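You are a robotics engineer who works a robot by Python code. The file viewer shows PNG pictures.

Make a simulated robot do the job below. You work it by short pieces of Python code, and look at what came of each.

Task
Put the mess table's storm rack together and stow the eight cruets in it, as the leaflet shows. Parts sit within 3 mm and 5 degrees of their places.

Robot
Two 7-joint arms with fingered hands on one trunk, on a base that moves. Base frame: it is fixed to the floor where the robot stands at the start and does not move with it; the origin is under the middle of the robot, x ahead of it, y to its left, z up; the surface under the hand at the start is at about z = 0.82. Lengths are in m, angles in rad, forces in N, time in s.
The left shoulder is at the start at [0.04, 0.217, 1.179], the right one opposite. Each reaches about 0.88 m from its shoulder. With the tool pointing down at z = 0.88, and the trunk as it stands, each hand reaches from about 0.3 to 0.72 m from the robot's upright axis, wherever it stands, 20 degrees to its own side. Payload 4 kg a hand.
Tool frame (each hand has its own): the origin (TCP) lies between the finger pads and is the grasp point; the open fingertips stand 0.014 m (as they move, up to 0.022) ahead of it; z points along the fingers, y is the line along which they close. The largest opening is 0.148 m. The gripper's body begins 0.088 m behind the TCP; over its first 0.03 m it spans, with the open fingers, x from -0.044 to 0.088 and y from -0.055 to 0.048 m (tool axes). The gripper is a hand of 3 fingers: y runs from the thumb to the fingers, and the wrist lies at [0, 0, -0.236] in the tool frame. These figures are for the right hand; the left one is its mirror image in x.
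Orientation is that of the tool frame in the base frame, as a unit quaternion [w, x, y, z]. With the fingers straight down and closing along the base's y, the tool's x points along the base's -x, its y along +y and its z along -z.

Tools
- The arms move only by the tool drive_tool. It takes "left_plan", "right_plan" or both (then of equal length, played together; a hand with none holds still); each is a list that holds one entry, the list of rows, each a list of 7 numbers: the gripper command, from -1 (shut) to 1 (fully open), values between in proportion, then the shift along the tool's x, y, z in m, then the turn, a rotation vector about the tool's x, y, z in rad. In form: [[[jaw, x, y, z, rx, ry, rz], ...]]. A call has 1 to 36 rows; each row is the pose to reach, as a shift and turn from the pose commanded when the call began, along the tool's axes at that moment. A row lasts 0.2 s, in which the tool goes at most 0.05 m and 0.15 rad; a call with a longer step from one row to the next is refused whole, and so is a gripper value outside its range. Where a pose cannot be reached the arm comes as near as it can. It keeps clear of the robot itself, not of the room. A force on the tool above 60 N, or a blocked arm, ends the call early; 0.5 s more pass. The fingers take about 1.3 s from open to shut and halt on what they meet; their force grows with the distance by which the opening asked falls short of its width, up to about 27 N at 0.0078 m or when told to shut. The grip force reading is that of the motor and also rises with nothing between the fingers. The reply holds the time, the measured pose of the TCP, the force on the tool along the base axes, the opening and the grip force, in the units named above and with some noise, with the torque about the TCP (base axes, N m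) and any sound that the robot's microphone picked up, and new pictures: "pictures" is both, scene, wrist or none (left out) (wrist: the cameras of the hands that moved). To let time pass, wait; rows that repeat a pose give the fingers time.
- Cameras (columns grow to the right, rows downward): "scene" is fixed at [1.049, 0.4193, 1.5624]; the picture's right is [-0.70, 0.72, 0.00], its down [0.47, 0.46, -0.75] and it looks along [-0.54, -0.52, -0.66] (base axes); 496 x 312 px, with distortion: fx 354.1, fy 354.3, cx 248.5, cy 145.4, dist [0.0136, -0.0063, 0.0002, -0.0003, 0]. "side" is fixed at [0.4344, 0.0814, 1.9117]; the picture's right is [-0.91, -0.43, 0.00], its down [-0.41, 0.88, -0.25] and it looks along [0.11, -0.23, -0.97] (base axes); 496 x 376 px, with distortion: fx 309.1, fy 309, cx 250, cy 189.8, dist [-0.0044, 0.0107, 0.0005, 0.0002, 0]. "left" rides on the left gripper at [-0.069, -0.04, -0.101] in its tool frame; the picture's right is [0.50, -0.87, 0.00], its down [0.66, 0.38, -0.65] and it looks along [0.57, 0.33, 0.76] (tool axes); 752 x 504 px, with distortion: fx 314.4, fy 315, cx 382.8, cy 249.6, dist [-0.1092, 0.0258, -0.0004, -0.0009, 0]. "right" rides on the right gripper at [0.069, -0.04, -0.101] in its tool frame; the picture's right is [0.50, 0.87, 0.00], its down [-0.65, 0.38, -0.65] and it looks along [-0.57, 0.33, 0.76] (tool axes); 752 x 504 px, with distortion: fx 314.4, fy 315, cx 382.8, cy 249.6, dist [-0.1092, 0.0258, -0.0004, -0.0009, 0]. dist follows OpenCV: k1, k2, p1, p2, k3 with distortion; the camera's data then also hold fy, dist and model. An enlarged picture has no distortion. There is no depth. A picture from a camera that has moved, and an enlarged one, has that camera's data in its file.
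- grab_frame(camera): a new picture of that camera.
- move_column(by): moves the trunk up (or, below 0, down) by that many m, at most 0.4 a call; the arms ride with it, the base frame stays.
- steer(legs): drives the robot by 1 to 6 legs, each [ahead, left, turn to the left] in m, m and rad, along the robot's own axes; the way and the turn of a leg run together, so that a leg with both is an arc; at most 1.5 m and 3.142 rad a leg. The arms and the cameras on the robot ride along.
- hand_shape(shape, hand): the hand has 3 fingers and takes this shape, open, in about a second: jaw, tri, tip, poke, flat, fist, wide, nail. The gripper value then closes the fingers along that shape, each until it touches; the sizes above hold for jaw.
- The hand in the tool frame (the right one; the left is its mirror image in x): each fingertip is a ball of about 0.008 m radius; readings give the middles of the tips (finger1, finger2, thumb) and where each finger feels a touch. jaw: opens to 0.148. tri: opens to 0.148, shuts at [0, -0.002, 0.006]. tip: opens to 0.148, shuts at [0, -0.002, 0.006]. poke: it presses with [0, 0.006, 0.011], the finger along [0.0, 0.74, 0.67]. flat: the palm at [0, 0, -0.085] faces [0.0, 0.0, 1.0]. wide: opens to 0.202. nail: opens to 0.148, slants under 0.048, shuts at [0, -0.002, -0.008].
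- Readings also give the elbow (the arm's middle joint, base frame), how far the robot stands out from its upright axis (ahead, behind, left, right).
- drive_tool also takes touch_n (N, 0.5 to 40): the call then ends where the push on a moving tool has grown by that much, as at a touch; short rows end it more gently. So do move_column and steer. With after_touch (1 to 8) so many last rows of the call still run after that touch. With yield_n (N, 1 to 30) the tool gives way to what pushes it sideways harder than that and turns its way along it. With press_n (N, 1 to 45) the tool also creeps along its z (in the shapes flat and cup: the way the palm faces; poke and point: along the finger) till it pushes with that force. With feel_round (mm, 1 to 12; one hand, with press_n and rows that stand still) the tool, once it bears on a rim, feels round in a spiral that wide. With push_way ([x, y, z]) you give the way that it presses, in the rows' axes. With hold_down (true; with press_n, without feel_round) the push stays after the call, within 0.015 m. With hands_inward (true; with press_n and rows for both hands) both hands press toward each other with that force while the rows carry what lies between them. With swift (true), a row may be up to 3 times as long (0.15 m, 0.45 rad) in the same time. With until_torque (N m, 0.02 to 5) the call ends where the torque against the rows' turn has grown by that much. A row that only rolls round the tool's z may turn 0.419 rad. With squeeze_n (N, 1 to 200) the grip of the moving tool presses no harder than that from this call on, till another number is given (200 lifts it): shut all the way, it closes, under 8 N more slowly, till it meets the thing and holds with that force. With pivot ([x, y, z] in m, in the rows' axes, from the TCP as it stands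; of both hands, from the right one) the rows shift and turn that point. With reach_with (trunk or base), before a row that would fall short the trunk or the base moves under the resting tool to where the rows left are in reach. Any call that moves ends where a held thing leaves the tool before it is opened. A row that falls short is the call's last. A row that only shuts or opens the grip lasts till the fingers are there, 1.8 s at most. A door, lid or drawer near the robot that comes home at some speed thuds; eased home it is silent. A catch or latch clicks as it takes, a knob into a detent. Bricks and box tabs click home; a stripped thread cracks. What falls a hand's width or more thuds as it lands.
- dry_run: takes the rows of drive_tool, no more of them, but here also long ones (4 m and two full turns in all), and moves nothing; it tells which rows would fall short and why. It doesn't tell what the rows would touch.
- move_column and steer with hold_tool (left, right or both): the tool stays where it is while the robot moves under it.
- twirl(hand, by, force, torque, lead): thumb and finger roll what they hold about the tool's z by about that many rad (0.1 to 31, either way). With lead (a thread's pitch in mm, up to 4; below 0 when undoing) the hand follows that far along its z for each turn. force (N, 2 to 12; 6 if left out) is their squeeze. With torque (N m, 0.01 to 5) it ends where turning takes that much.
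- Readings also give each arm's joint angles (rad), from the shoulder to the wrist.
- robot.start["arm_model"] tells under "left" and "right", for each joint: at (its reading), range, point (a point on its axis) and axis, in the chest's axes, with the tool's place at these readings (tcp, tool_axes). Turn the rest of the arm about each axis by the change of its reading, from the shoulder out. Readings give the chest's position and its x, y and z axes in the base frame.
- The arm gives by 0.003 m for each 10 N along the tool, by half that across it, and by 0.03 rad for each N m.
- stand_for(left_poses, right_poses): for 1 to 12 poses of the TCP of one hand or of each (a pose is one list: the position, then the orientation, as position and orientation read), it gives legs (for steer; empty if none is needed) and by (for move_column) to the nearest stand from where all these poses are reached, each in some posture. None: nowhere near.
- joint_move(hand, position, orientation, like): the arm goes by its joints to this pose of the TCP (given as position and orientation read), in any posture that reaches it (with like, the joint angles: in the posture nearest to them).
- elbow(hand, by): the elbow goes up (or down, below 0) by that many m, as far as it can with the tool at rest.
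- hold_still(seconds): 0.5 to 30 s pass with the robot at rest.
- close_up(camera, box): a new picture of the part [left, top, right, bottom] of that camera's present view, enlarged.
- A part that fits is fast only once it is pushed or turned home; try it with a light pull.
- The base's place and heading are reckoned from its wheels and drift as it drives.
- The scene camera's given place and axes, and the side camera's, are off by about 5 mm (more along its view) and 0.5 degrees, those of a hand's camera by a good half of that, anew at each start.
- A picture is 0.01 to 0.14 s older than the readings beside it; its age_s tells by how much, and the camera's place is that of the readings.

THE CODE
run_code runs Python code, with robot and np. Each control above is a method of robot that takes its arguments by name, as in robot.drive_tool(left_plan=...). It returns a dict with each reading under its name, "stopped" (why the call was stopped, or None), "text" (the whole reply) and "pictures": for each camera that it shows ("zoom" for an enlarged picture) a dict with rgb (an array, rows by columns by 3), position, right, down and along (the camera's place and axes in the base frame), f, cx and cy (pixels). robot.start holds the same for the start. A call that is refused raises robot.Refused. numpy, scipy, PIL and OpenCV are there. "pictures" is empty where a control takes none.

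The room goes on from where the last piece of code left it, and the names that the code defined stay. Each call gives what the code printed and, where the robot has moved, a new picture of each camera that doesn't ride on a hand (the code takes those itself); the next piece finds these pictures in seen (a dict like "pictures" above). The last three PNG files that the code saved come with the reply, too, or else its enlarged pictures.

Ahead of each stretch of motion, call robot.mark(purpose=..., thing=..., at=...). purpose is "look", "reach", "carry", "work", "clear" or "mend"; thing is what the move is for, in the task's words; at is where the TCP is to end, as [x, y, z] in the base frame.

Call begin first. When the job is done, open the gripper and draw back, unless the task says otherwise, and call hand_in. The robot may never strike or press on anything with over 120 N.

Request:
begin()

```text
The code runs in /workdir/runs/start0.
time: 0.0
left_position: [0.5513, 0.1961, 1.09]
left_orientation: [0.0, 0.0, 1.0, 0.0]
left_ft_force: [-0.3, 0.9, 0.2]
left_ft_torque: [0.0, -0.02, -0.01]
left_grip_width: 0.148
left_gripper_force: 0.0
left_shape: jaw
left_fingertips: [[-0.0708, 0.0404, 0.0065], [0.071, 0.0412, 0.006], [-0.0002, -0.0822, 0.0052]]
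left_joint angles: [1.929, 0.565, -1.691, 1.436, -1.986, 2.073, -1.403]
left_elbow: [0.3435, 0.3867, 1.2896]
right_position: [0.4503, -0.2648, 1.154]
right_orientation: [-0.001, 0.0, 1.0, 0.0]
right_ft_force: [-0.6, 0.4, 0.0]
right_ft_torque: [-0.02, -0.05, 0.0]
right_grip_width: 0.1479
right_gripper_force: 0.1
right_shape: jaw
right_fingertips: [[0.0705, 0.0406, 0.0058], [-0.0706, 0.0418, 0.0059], [-0.0004, -0.0819, 0.0067]]
right_joint angles: [2.065, 0.841, -1.581, 1.77, -2.039, 2.34, 1.686]
right_elbow: [0.2732, -0.47, 1.3042]
trunk travel left (down, up): [-0.35, 0.156]
robot x, y, heading: [0.0011, -0.0008, -0.004]
stands out: [0.645, 0.276, 0.459, 0.537]
chest position: [0.006, -0.0013, 1.1785]
chest axes: [[1.0, 0.0, -0.0047], [0.0, 1.0, 0.0004], [0.0047, -0.0004, 1.0]]
at 0 s; pictures: scene, side
```

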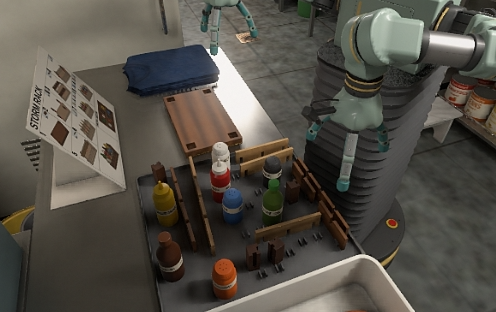

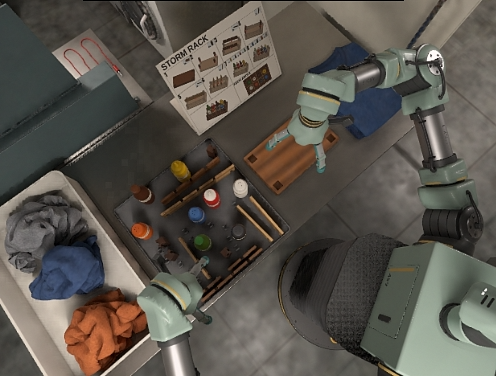

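```python
from PIL import Image
import cv2
def save(p,name):
    Image.fromarray(p['rgb'] if isinstance(p,dict) else p).save(name)
r=robot.close_up(camera='side',box=[160,0,290,140]); z=r['pictures']['zoom']; print(z['rgb'].shape, {k:v for k,v in z.items() if k!='rgb'}); save(z,'a.png')
r=robot.close_up(camera='scene',box=[15,40,135,215]); z=r['pictures']['zoom']; print(z['rgb'].shape); save(z,'b.png')
print(robot.start.keys()); print(robot.start['arm_model'])
```

```text
(375, 496, 3) {'position': array([0.4344, 0.0814, 1.9117]), 'right': array([-0.905 , -0.4255,  0.    ]), 'down': array([-0.4119,  0.8761, -0.2508]), 'along': array([ 0.1067, -0.227 , -0.968 ]), 'f': 828.9, 'cx': 315.0, 'cy': 508.8, 'age_s': 0.103}
(312, 496, 3)
dict_keys(['stopped', 'text', 'time', 'left_position', 'left_orientation', 'left_ft_force', 'left_ft_torque', 'left_grip_width', 'left_gripper_force', 'left_shape', 'left_fingertips', 'left_joint angles', 'left_elbow', 'right_position', 'right_orientation', 'right_ft_force', 'right_ft_torque', 'right_grip_width', 'right_gripper_force', 'right_shape', 'right_fingertips', 'right_joint angles', 'right_elbow', 'trunk travel left (down, up)', 'robot x, y, heading', 'stands out', 'chest position', 'chest axes', 'pictures', 'arm_model'])
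{'left': {'at': [1.92929, 0.56618, -1.69053, 1.43676, -1.98653, 2.0738, -1.40377], 'range': [[-1.15192, 2.96706], [-0.40143, 2.56563], [-2.56563, 2.56563], [0.03491, 2.51327], [-2.86234, 2.86234], [-2.86234, 2.86234], [-3.00197, 3.00197]], 'point': [[0.0345, 0.1469, 0.0009], [0.0345, 0.2171, 0.0009], [0.121, 0.2759, 0.0337], [0.3389, 0.3879, 0.1126], [0.4172, 0.3398, 0.1317], [0.5382, 0.1965, 0.1538], [0.5387, 0.1964, 0.0988]], 'axis': [[0.0, -1.0, 0.0004], [-0.3552, 0.0004, 0.9348], [-0.7889, -0.5366, -0.2995], [0.2927, 0.1004, -0.9509], [-0.6409, 0.7586, -0.1172], [0.1392, 0.8543, 0.5008], [-0.0085, 0.0006, 1.0]], 'slides': [False, False, False, False, False, False, False], 'tcp': [0.5402, 0.1963, -0.0819], 'tool_axes': [[-1.0, -0.0006, -0.0085], [-0.0006, 1.0, -0.0006], [0.0085, -0.0006, -1.0]]}, 'right': {'at': [2.06385, 0.84195, -1.58197, 1.77064, -2.03872, 2.34031, 1.68546], 'range': [[-1.15192, 2.96706], [-0.40143, 2.56563], [-2.56563, 2.56563], [0.03491, 2.51327], [-2.86234, 2.86234], [-2.86234, 2.86234], [-3.00197, 3.00197]], 'point': [[0.0345, -0.1459, 0.0011], [0.0345, -0.216, 0.0011], [0.0986, -0.2978, 0.036], [0.2681, -0.4684, 0.1277], [0.3365, -0.4152, 0.1637], [0.4369, -0.264, 0.2159], [0.4374, -0.2639, 0.1609]], 'axis': [[0.0, -1.0, 0.0004], [0.4775, -0.0004, -0.8786], [0.5852, -0.7458, 0.3183], [-0.4701, 0.0078, 0.8826], [0.5314, 0.8009, 0.276], [-0.0951, 0.8603, -0.5009], [0.0082, 0.0001, -1.0]], 'slides': [False, False, False, False, False, False, False], 'tcp': [0.4388, -0.2639, -0.0198], 'tool_axes': [[-1.0, -0.0002, -0.0082], [-0.0002, 1.0, 0.0001], [0.0082, 0.0001, -1.0]]}}
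at 0 s; pictures: a.png, b.png
```

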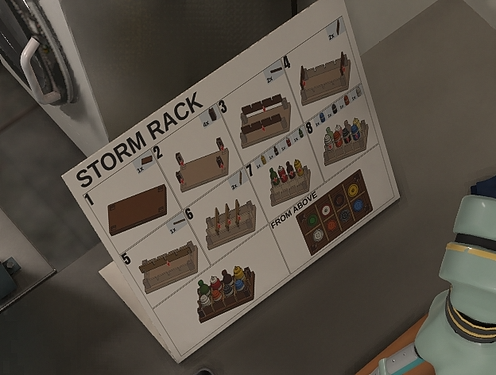

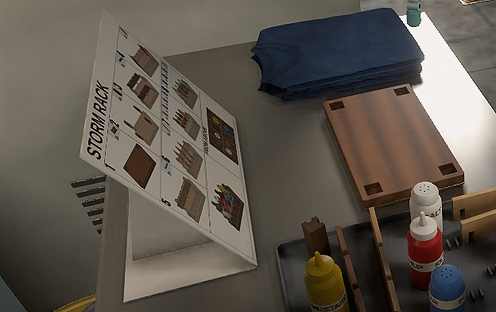

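```python
def zoom(cam,box):
    return robot.close_up(camera=cam,box=[int(b) for b in box])['pictures']['zoom']
def proj(p,P):
    P=np.atleast_2d(np.asarray(P,float))-p['position']
    a=P@p['along']; return np.stack([p['cx']+p['f']*(P@p['right'])/a, p['cy']+p['f']*(P@p['down'])/a],-1)
def ray(p,u,v):
    if p.get('dist') is not None:
        K=np.array([[p['f'],0,p['cx']],[0,p.get('fy',p['f']),p['cy']],[0,0,1]])
        x,y=cv2.undistortPoints(np.array([[[u,v]]],float),K,np.array(p['dist'],float))[0,0]
    else: x,y=(u-p['cx'])/p['f'],(v-p['cy'])/p['f']
    d=p['along']+x*p['right']+y*p['down']; return d/np.linalg.norm(d)
def hit(p,u,v,z):
    d=ray(p,u,v); return p['position']+d*(z-p['position'][2])/d[2]
def mosaic(cam,box,n=6,tile=(82,62)):
    # stitches zooms to one big undistorted picture
    l,t,r_,b=box; out=None
    F=None; tiles=[]
    for y in range(t,b,tile[1]-8):
        for x in range(l,r_,tile[0]-8):
            W,H={'side':(496,376),'scene':(496,312)}.get(cam,(752,504))
            x0=min(x,W-tile[0]); y0=min(y,H-tile[1])
            tiles.append(zoom(cam,[x0,y0,x0+tile[0],y0+tile[1]]))
    g=robot.grab_frame(camera=cam)['pictures'][cam]
    F=g['f']*n; cx=(g['cx']-l)*n; cy=(g['cy']-t)*n
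    W=(r_-l)*n; H=(b-t)*n
    acc=np.zeros((H,W,3)); w=np.zeros((H,W))
    for z in tiles:
        s=F/z['f']; M=np.array([[s,0,cx-s*z['cx']],[0,s,cy-s*z['cy']]])
        h_,w_=z['rgb'].shape[:2]
        m=np.minimum.outer(np.minimum(np.arange(h_),h_-1-np.arange(h_)),np.minimum(np.arange(w_),w_-1-np.arange(w_))).astype(np.float32)
        mm=cv2.warpAffine(m,M,(W,H)); acc+=cv2.warpAffine(z['rgb'],M,(W,H),flags=cv2.INTER_CUBIC)*mm[...,None]; w+=mm
    out=(acc/np.maximum(w,1e-6)[...,None]).clip(0,255).astype(np.uint8)
    z=tiles[0]
    return dict(rgb=out,position=z['position'],right=z['right'],down=z['down'],along=z['along'],f=F,cx=cx,cy=cy)
g=robot.grab_frame(camera='side')['pictures']['side']; print({k:v for k,v in g.items() if k!='rgb'})
LF=mosaic('side',[150,0,290,140]); save(LF,'a.png')
```

```text
{'position': array([0.4344, 0.0814, 1.9117]), 'right': array([-0.905 , -0.4255,  0.    ]), 'down': array([-0.4119,  0.8761, -0.2508]), 'along': array([ 0.1067, -0.227 , -0.968 ]), 'f': 309.1, 'cx': 250.0, 'cy': 189.8, 'fy': 309.0, 'dist': array([-0.0044,  0.0107,  0.0005,  0.0002,  0.    ]), 'model': 'radial', 'age_s': 0.103}
at 0 s; pictures: a.png
```

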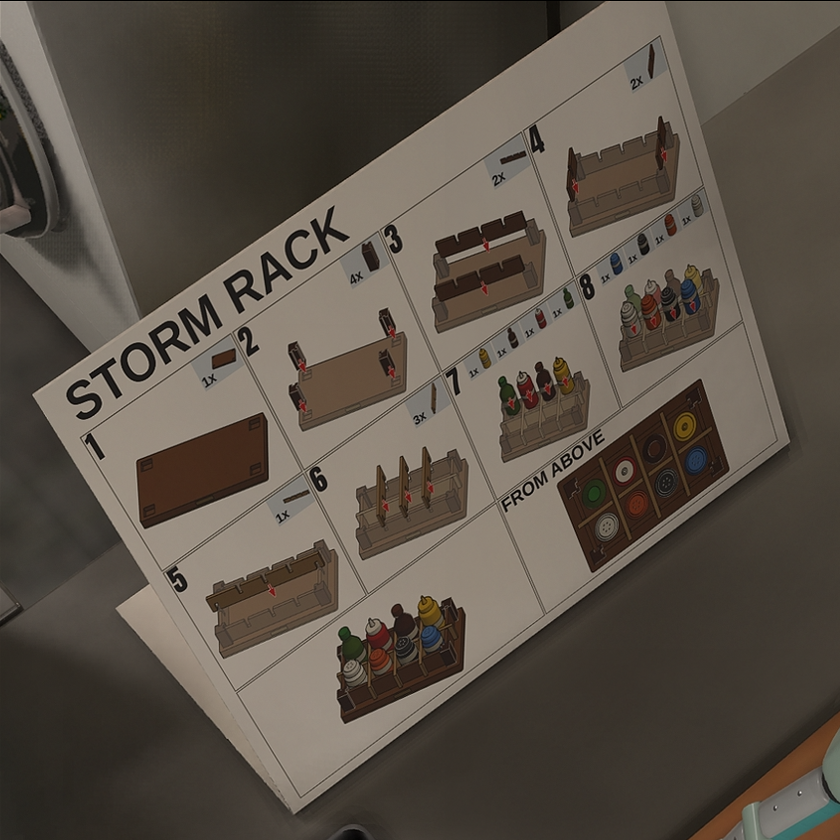

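```python
src=np.float32([[33,394],[655,-28],[791,443],[296,813]])
dst=np.float32([[0,0],[1600,0],[1600,1150],[0,1150]])
Hh=cv2.getPerspectiveTransform(src,dst)
im=cv2.warpPerspective(LF['rgb'],Hh,(1600,1150),flags=cv2.INTER_CUBIC)
im=np.clip(im.astype(float)*1.6,0,255).astype(np.uint8)
save(im,'a.png')
pl=robot.grab_frame(camera='left')['pictures']['left']; pr=robot.grab_frame(camera='right')['pictures']['right']
save(pl,'b.png'); save(pr,'c.png')
```

```text
at 0 s; pictures: a.png, b.png, c.png
```

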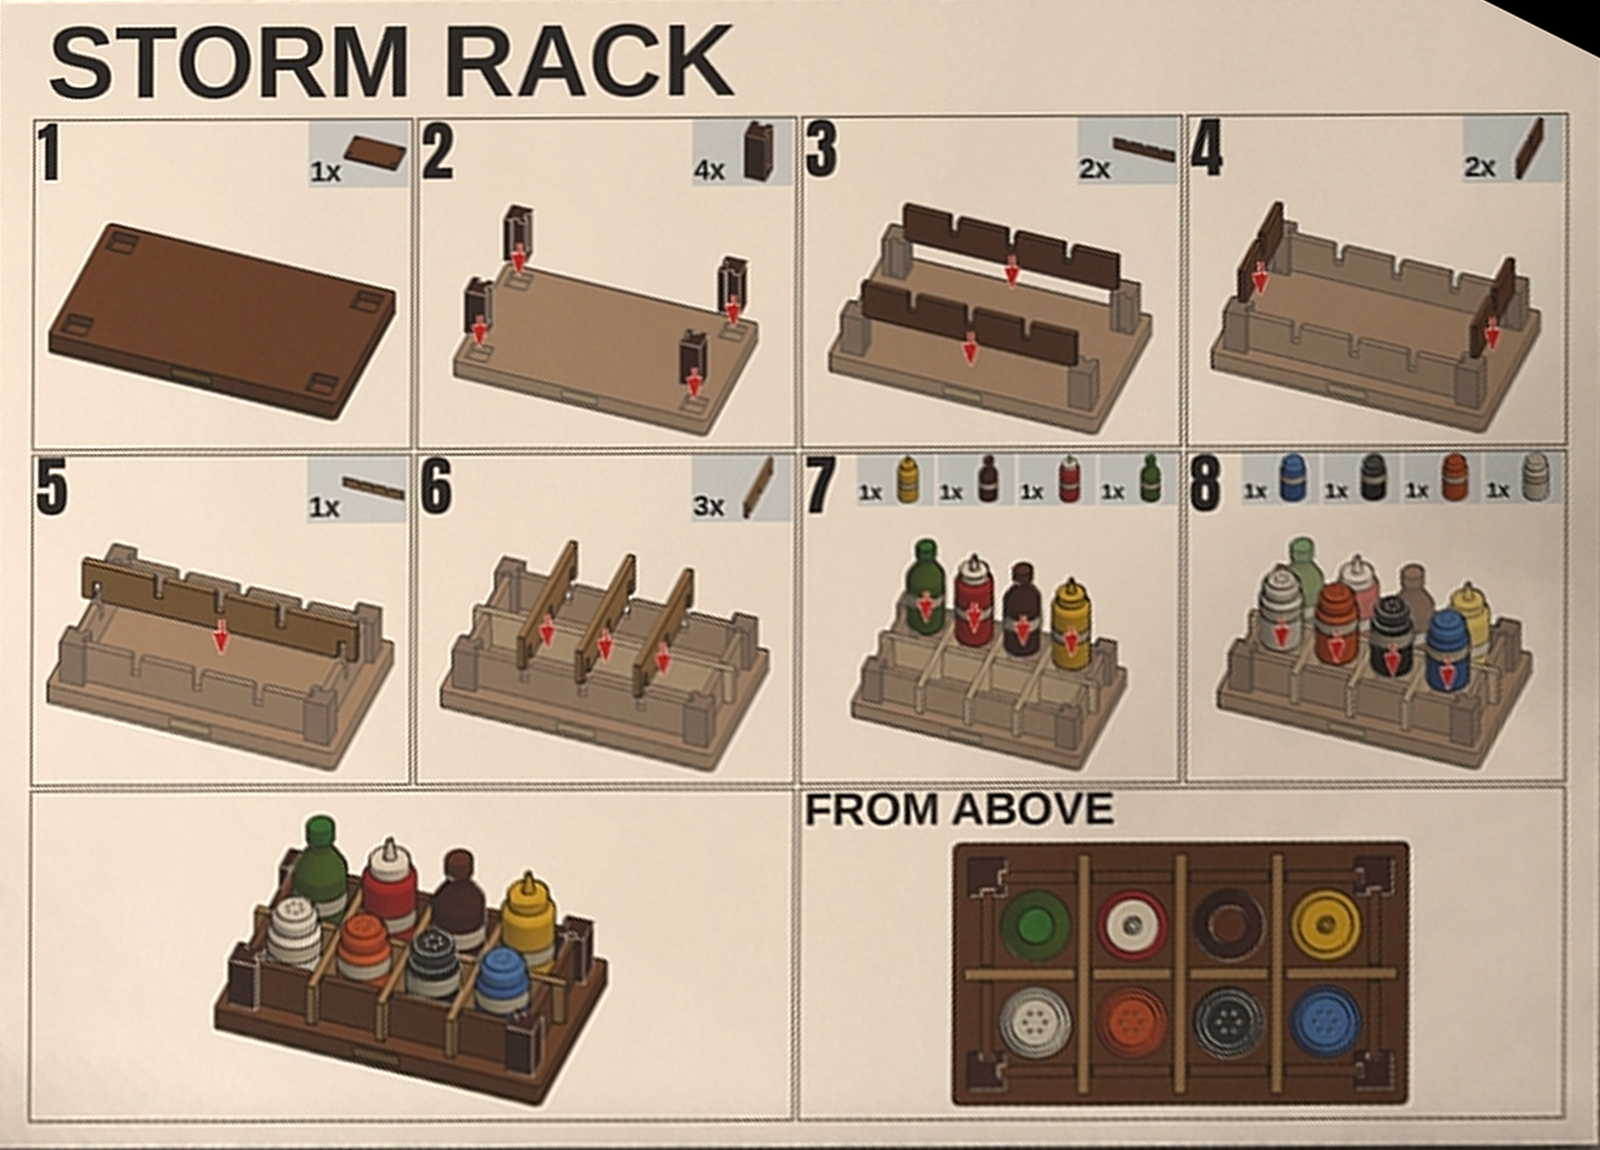

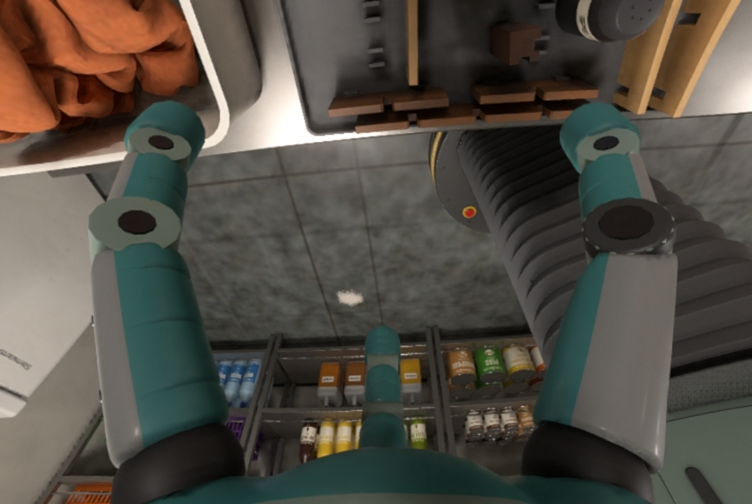

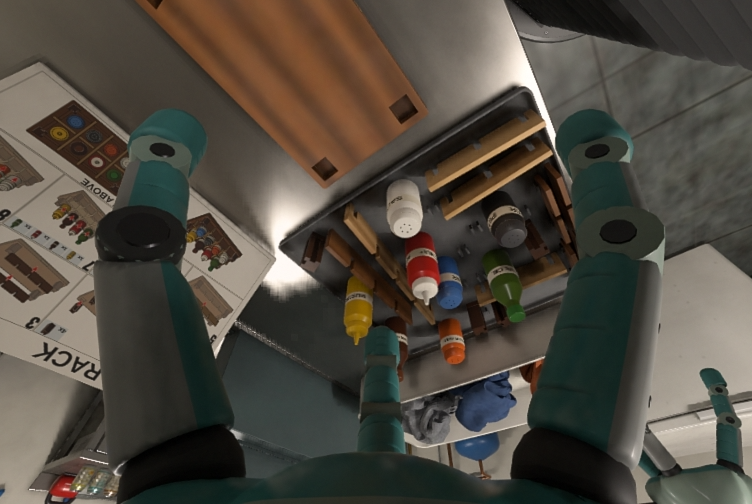

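```python
S0=mosaic('side',[105,100,345,320]); 
def br(im,g=0.7): 
    im=im['rgb'] if isinstance(im,dict) else im
    return (255*(im/255.)**g).astype(np.uint8)
save(br(S0),'a.png')
C0=mosaic('scene',[125,80,365,312]); save(br(C0),'b.png')
```

```text
at 0 s; pictures: a.png, b.png
```

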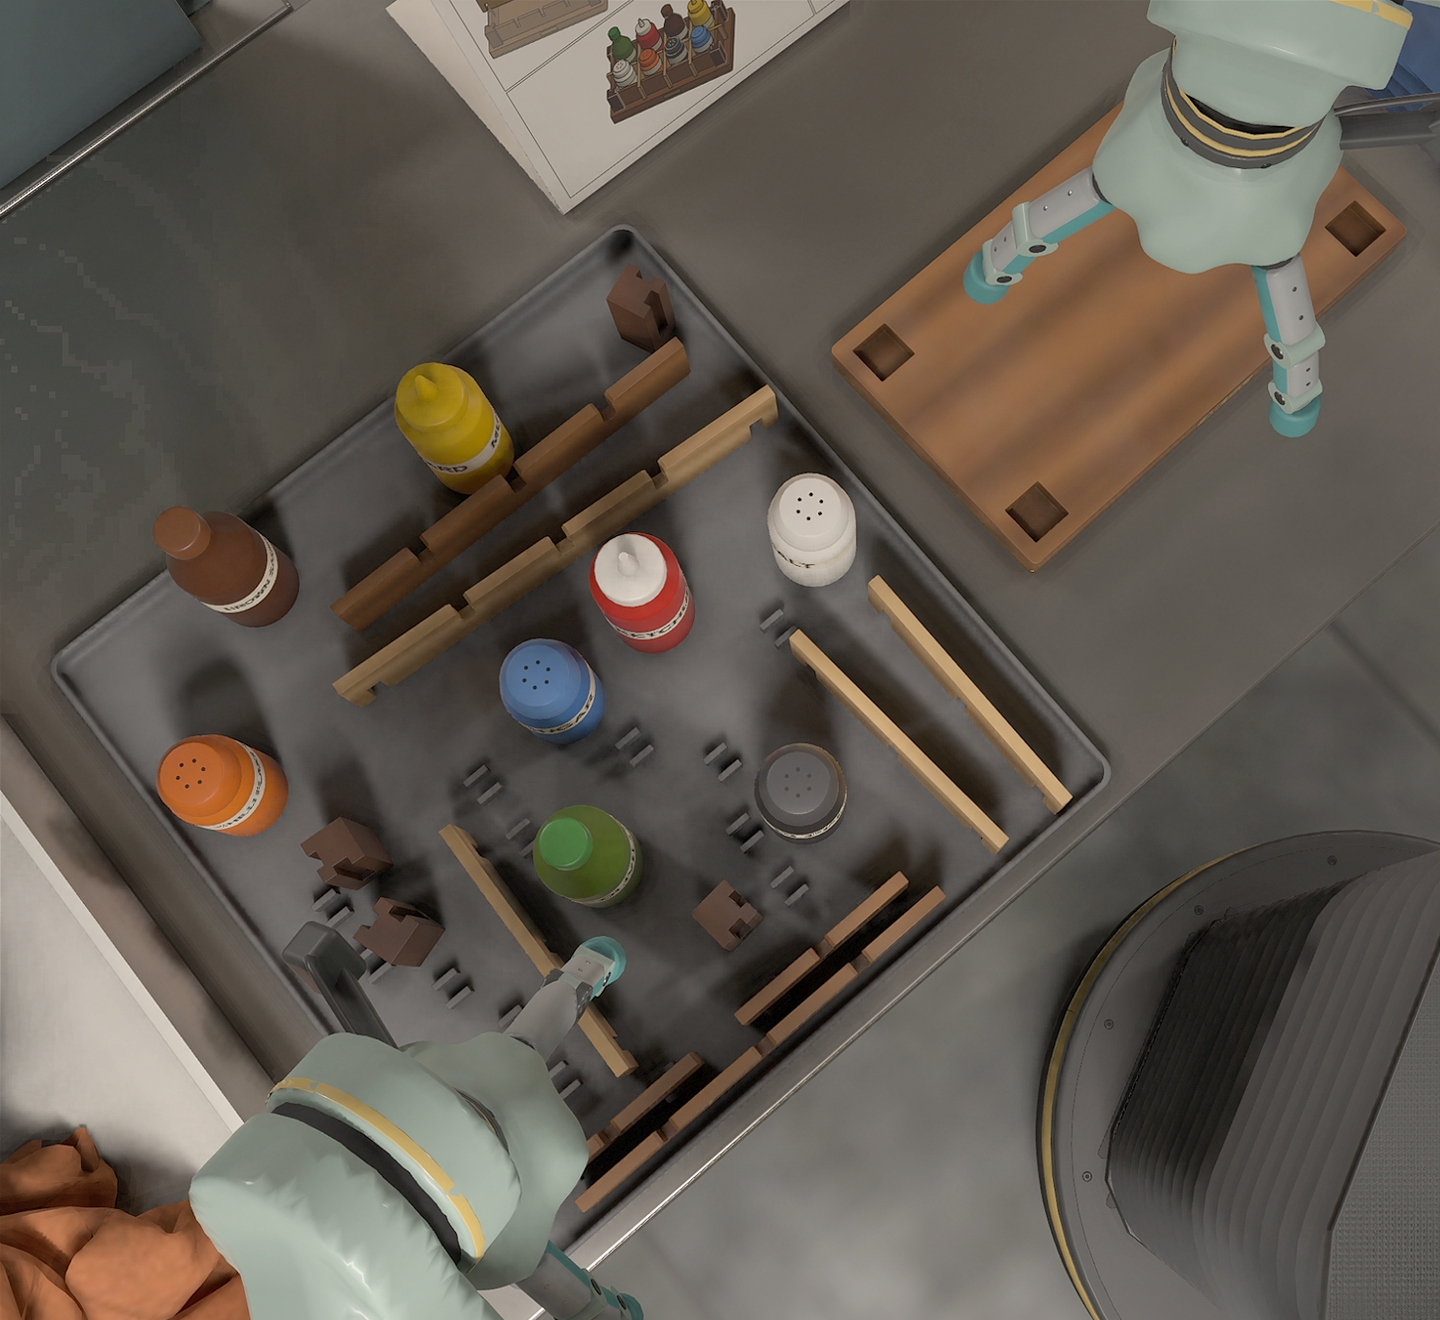

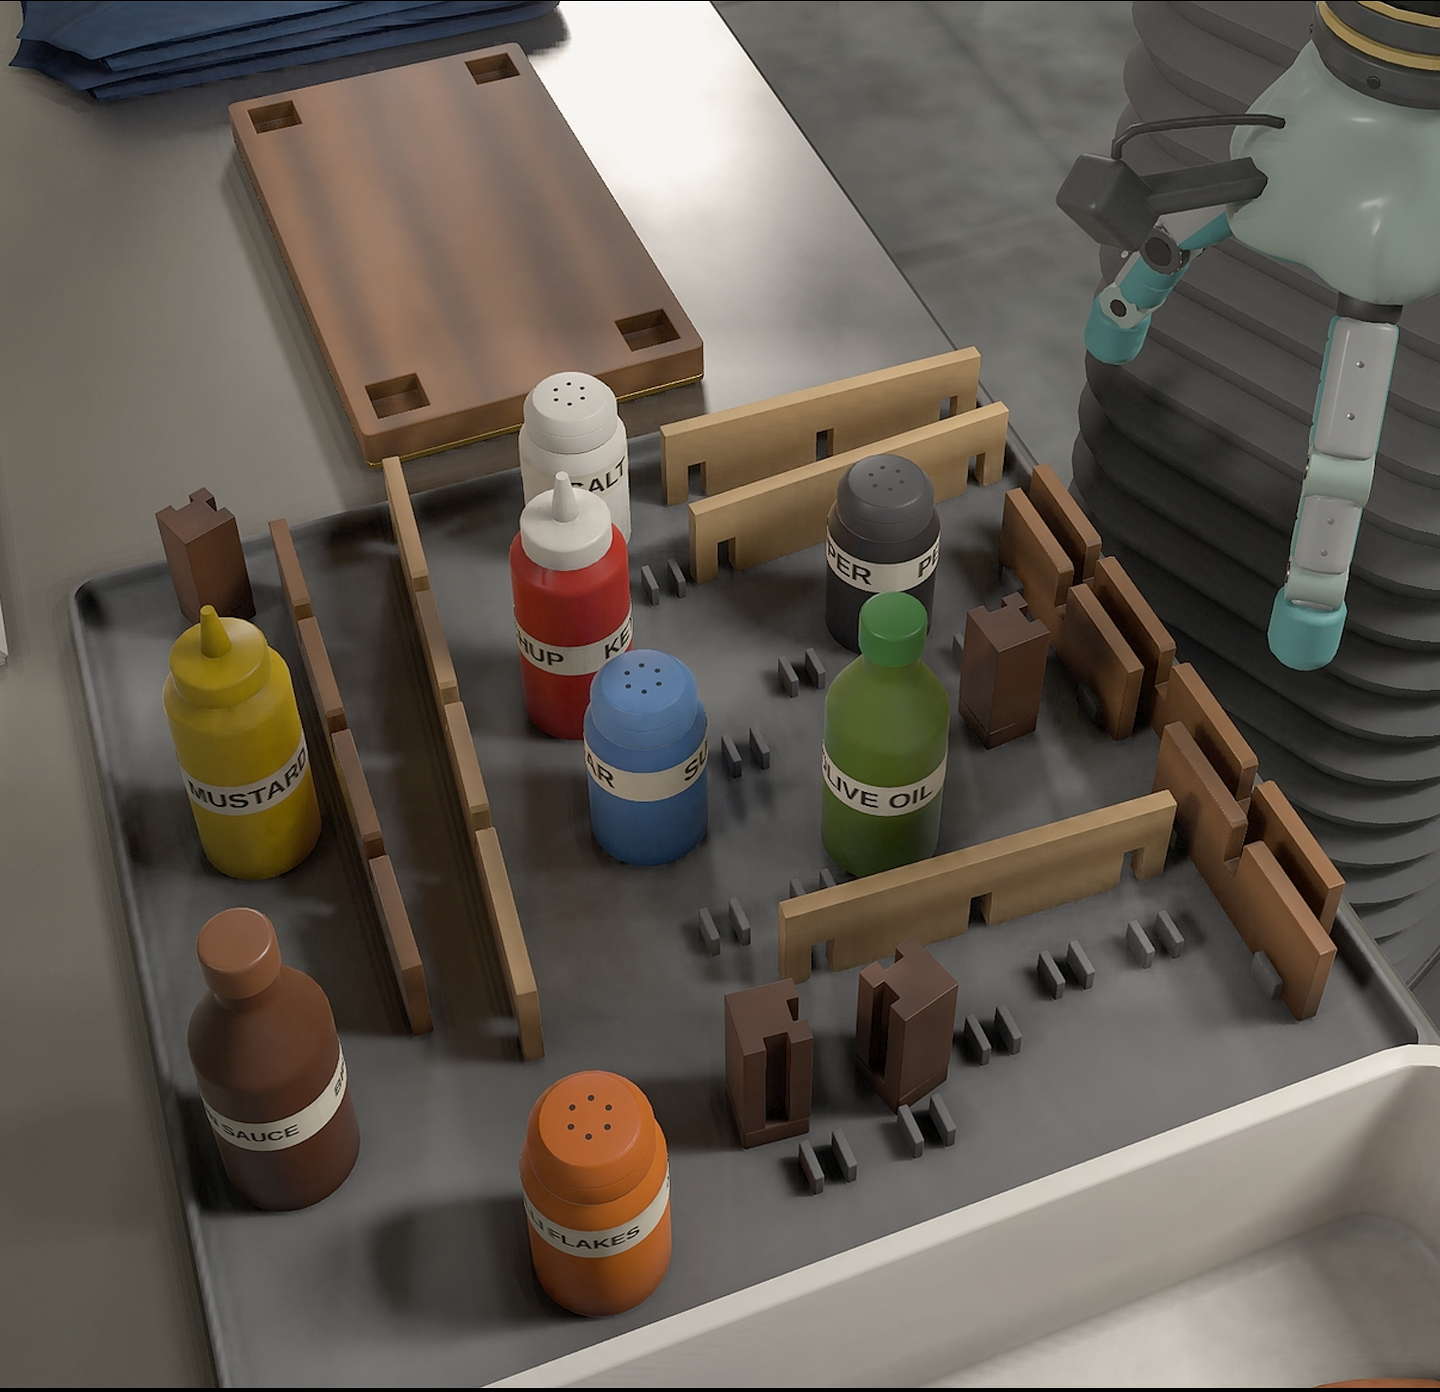

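```python
np.set_printoptions(precision=4,suppress=True,linewidth=160)
def tri(obs):
    A=np.zeros((3,3)); b=np.zeros(3); L=[]
    for p,u,v in obs:
        d=ray(p,u,v); M=np.eye(3)-np.outer(d,d); A+=M; b+=M@p['position']; L.append((M,p['position']))
    X=np.linalg.solve(A,b); return X,[round(1000*np.linalg.norm(M@(X-c)),1) for M,c in L]
pts={'A1':((886,323),(365,386)),'A2':((914,352),(417,373)),'A3':((882,381),(430,405)),'A4':((853,351),(377,419)),
'B1':((1037,482),(614,320)),'B2':((1068,512),(665,309)),'B3':((1035,542),(680,337)),'B4':((1005,511),(629,351)),
'C1':((1356,201),(464,60)),'C2':((1386,228),(507,52)),'C3':((1356,256),(520,74)),'C4':((1325,228),(476,84)),
'salt':((810,506),(569,393)),'pepper':((798,781),(886,477)),'sugar':((536,675),(644,678)),'chilli':((190,773),(590,1117)),
'oil':((565,843),(893,617)),'brown':((178,531),(237,940)),'ketch':((625,556),(562,475)),'must':((421,381),(208,608)),
}
for k,(a,b) in pts.items():
    print(k,*tri([(S0,*a),(C0,*b)]))
def crop(p,box,s=3,g=0.7,grid=None):
    l,t,r_,b=box
    im=br(p,g)[t:b,l:r_]; im=cv2.resize(im,None,fx=s,fy=s,interpolation=cv2.INTER_CUBIC)
    return im
z=mosaic('right',[270,70,590,380],n=4,tile=(125,84)); R0=z; save(br(z),'a.png')
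z=mosaic('left',[280,0,752,150],n=4,tile=(125,84)); L0=z; save(br(z),'b.png')
```

```text
A1 [ 0.5994 -0.2944  0.8431] [np.float64(3.3), np.float64(3.3)]
A2 [ 0.5752 -0.2834  0.844 ] [np.float64(4.3), np.float64(4.3)]
A3 [ 0.5856 -0.2591  0.8433] [np.float64(3.4), np.float64(3.4)]
A4 [ 0.6104 -0.2699  0.8426] [np.float64(2.7), np.float64(2.7)]
B1 [ 0.4746 -0.2406  0.8443] [np.float64(3.2), np.float64(3.2)]
B2 [ 0.4494 -0.23    0.8437] [np.float64(4.9), np.float64(4.9)]
B3 [ 0.4604 -0.2056  0.8446] [np.float64(3.7), np.float64(3.7)]
B4 [ 0.4851 -0.217   0.8427] [np.float64(2.5), np.float64(2.5)]
C1 [ 0.3683 -0.4905  0.8465] [np.float64(3.7), np.float64(3.7)]
C2 [ 0.344  -0.4801  0.8465] [np.float64(5.2), np.float64(5.2)]
C3 [ 0.3543 -0.4555  0.846 ] [np.float64(4.7), np.float64(4.7)]
C4 [ 0.3791 -0.4663  0.8449] [np.float64(3.5), np.float64(3.5)]
salt [ 0.5809 -0.153   0.9138] [np.float64(3.0), np.float64(3.0)]
pepper [ 0.5205 -0.0117  0.9132] [np.float64(3.2), np.float64(3.2)]
sugar [ 0.6753 -0.0036  0.913 ] [np.float64(2.5), np.float64(2.5)]
chilli [0.8198 0.1225 0.9121] [np.float64(1.8), np.float64(1.8)]
oil [0.6113 0.0706 0.9555] [np.float64(2.2), np.float64(2.2)]
brown [0.874  0.0114 0.9566] [np.float64(1.4), np.float64(1.4)]
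ketch [ 0.6508 -0.0759  0.9606] [np.float64(2.6), np.float64(2.6)]
must [ 0.7954 -0.1165  0.9614] [np.float64(1.7), np.float64(1.7)]
at 0 s; pictures: a.png, b.png
```

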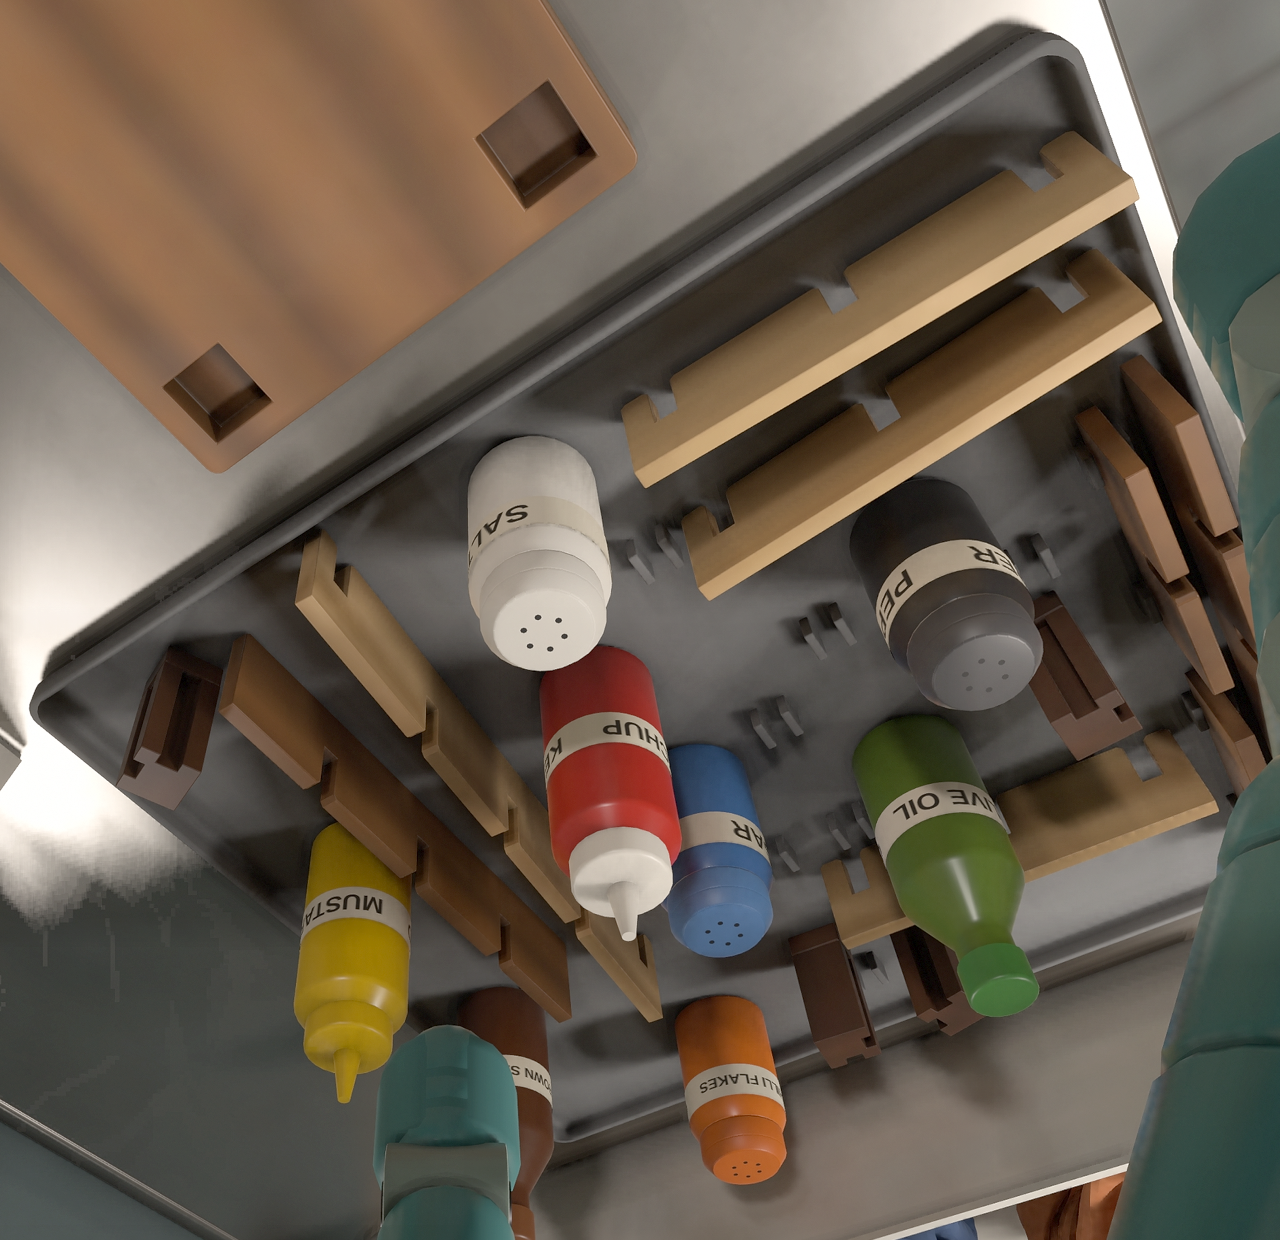

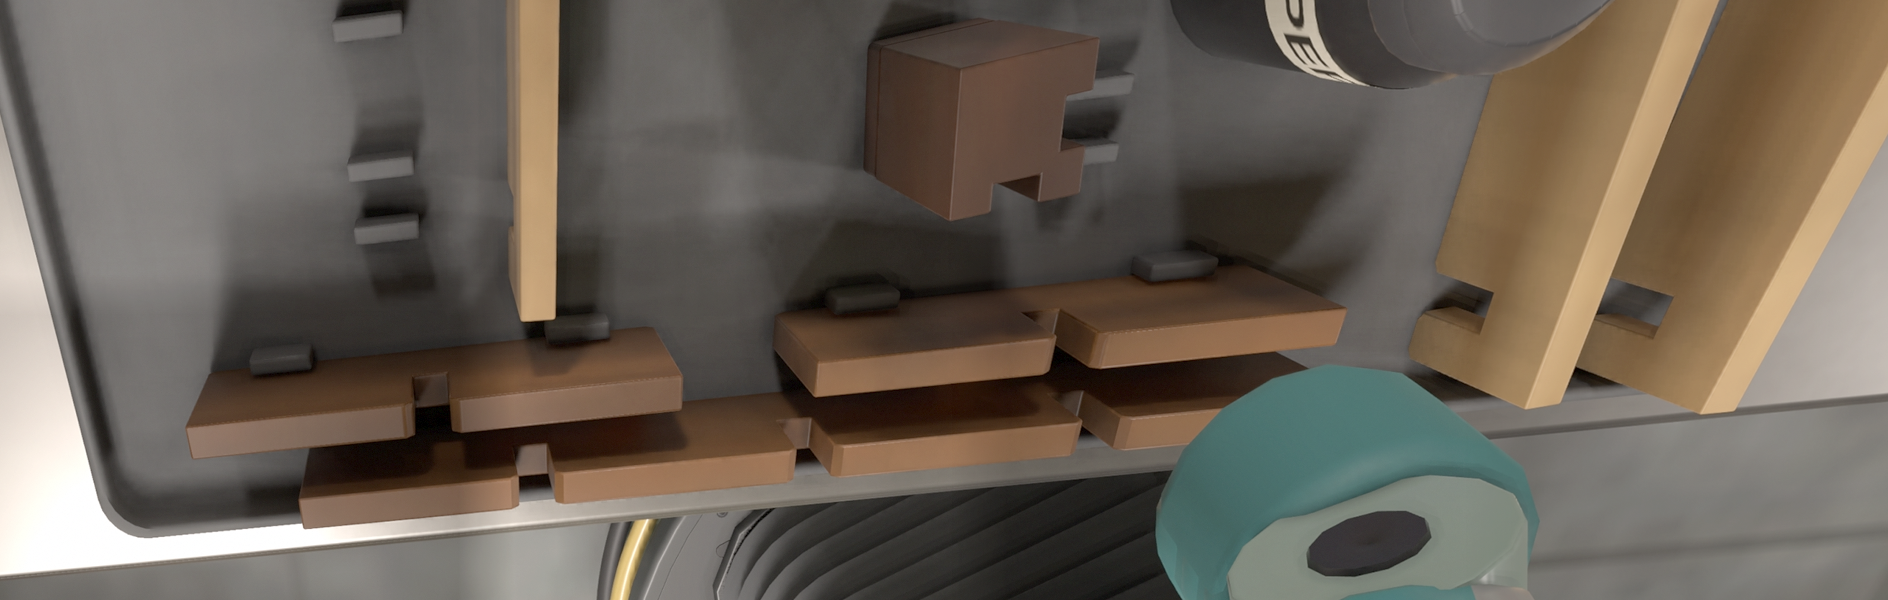

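```python
from scipy.spatial.transform import Rotation as Rot
from scipy.optimize import least_squares
for uv in [(1440,524),(1115,790),(600,1255)]: print('edge',hit(S0,*uv,0.82))
for uv in [(55,662),(622,228),(1108,775)]: print('tray',hit(S0,*uv,0.83))
def gridcrop(p,box,s=3,g=0.7,step=20):
    l,t,r_,b=box
    im=br(p,g)[t:b,l:r_]
    M=np.array([[s,0,0],[0,s,0]],float)
    im=cv2.warpAffine(im,M,((r_-l)*s,(b-t)*s),flags=cv2.INTER_CUBIC)
    for x in range((l//step+1)*step,r_,step):
        cv2.line(im,((x-l)*s,0),((x-l)*s,8),(255,255,0),1); cv2.putText(im,str(x),((x-l)*s-12,20),0,0.35,(255,255,0),1)
    for y in range((t//step+1)*step,b,step):
        cv2.line(im,(0,(y-t)*s),(8,(y-t)*s),(255,255,0),1); cv2.putText(im,str(y),(10,(y-t)*s+4),0,0.35,(255,255,0),1)
    return im
Rb=mosaic('right',[130,0,450,200],n=5,tile=(125,84)); save(br(Rb),'a.png')
z=mosaic('scene',[190,0,400,200],n=5); save(br(z),'b.png'); CH=z
```

```text
edge [ 0.2444 -0.3308  0.82  ]
edge [ 0.3596 -0.0979  0.82  ]
edge [0.5158 0.259  0.82  ]
tray [0.9585 0.1014 0.83  ]
tray [ 0.7811 -0.2888  0.83  ]
tray [ 0.3674 -0.1025  0.83  ]
at 0 s; pictures: a.png, b.png
```

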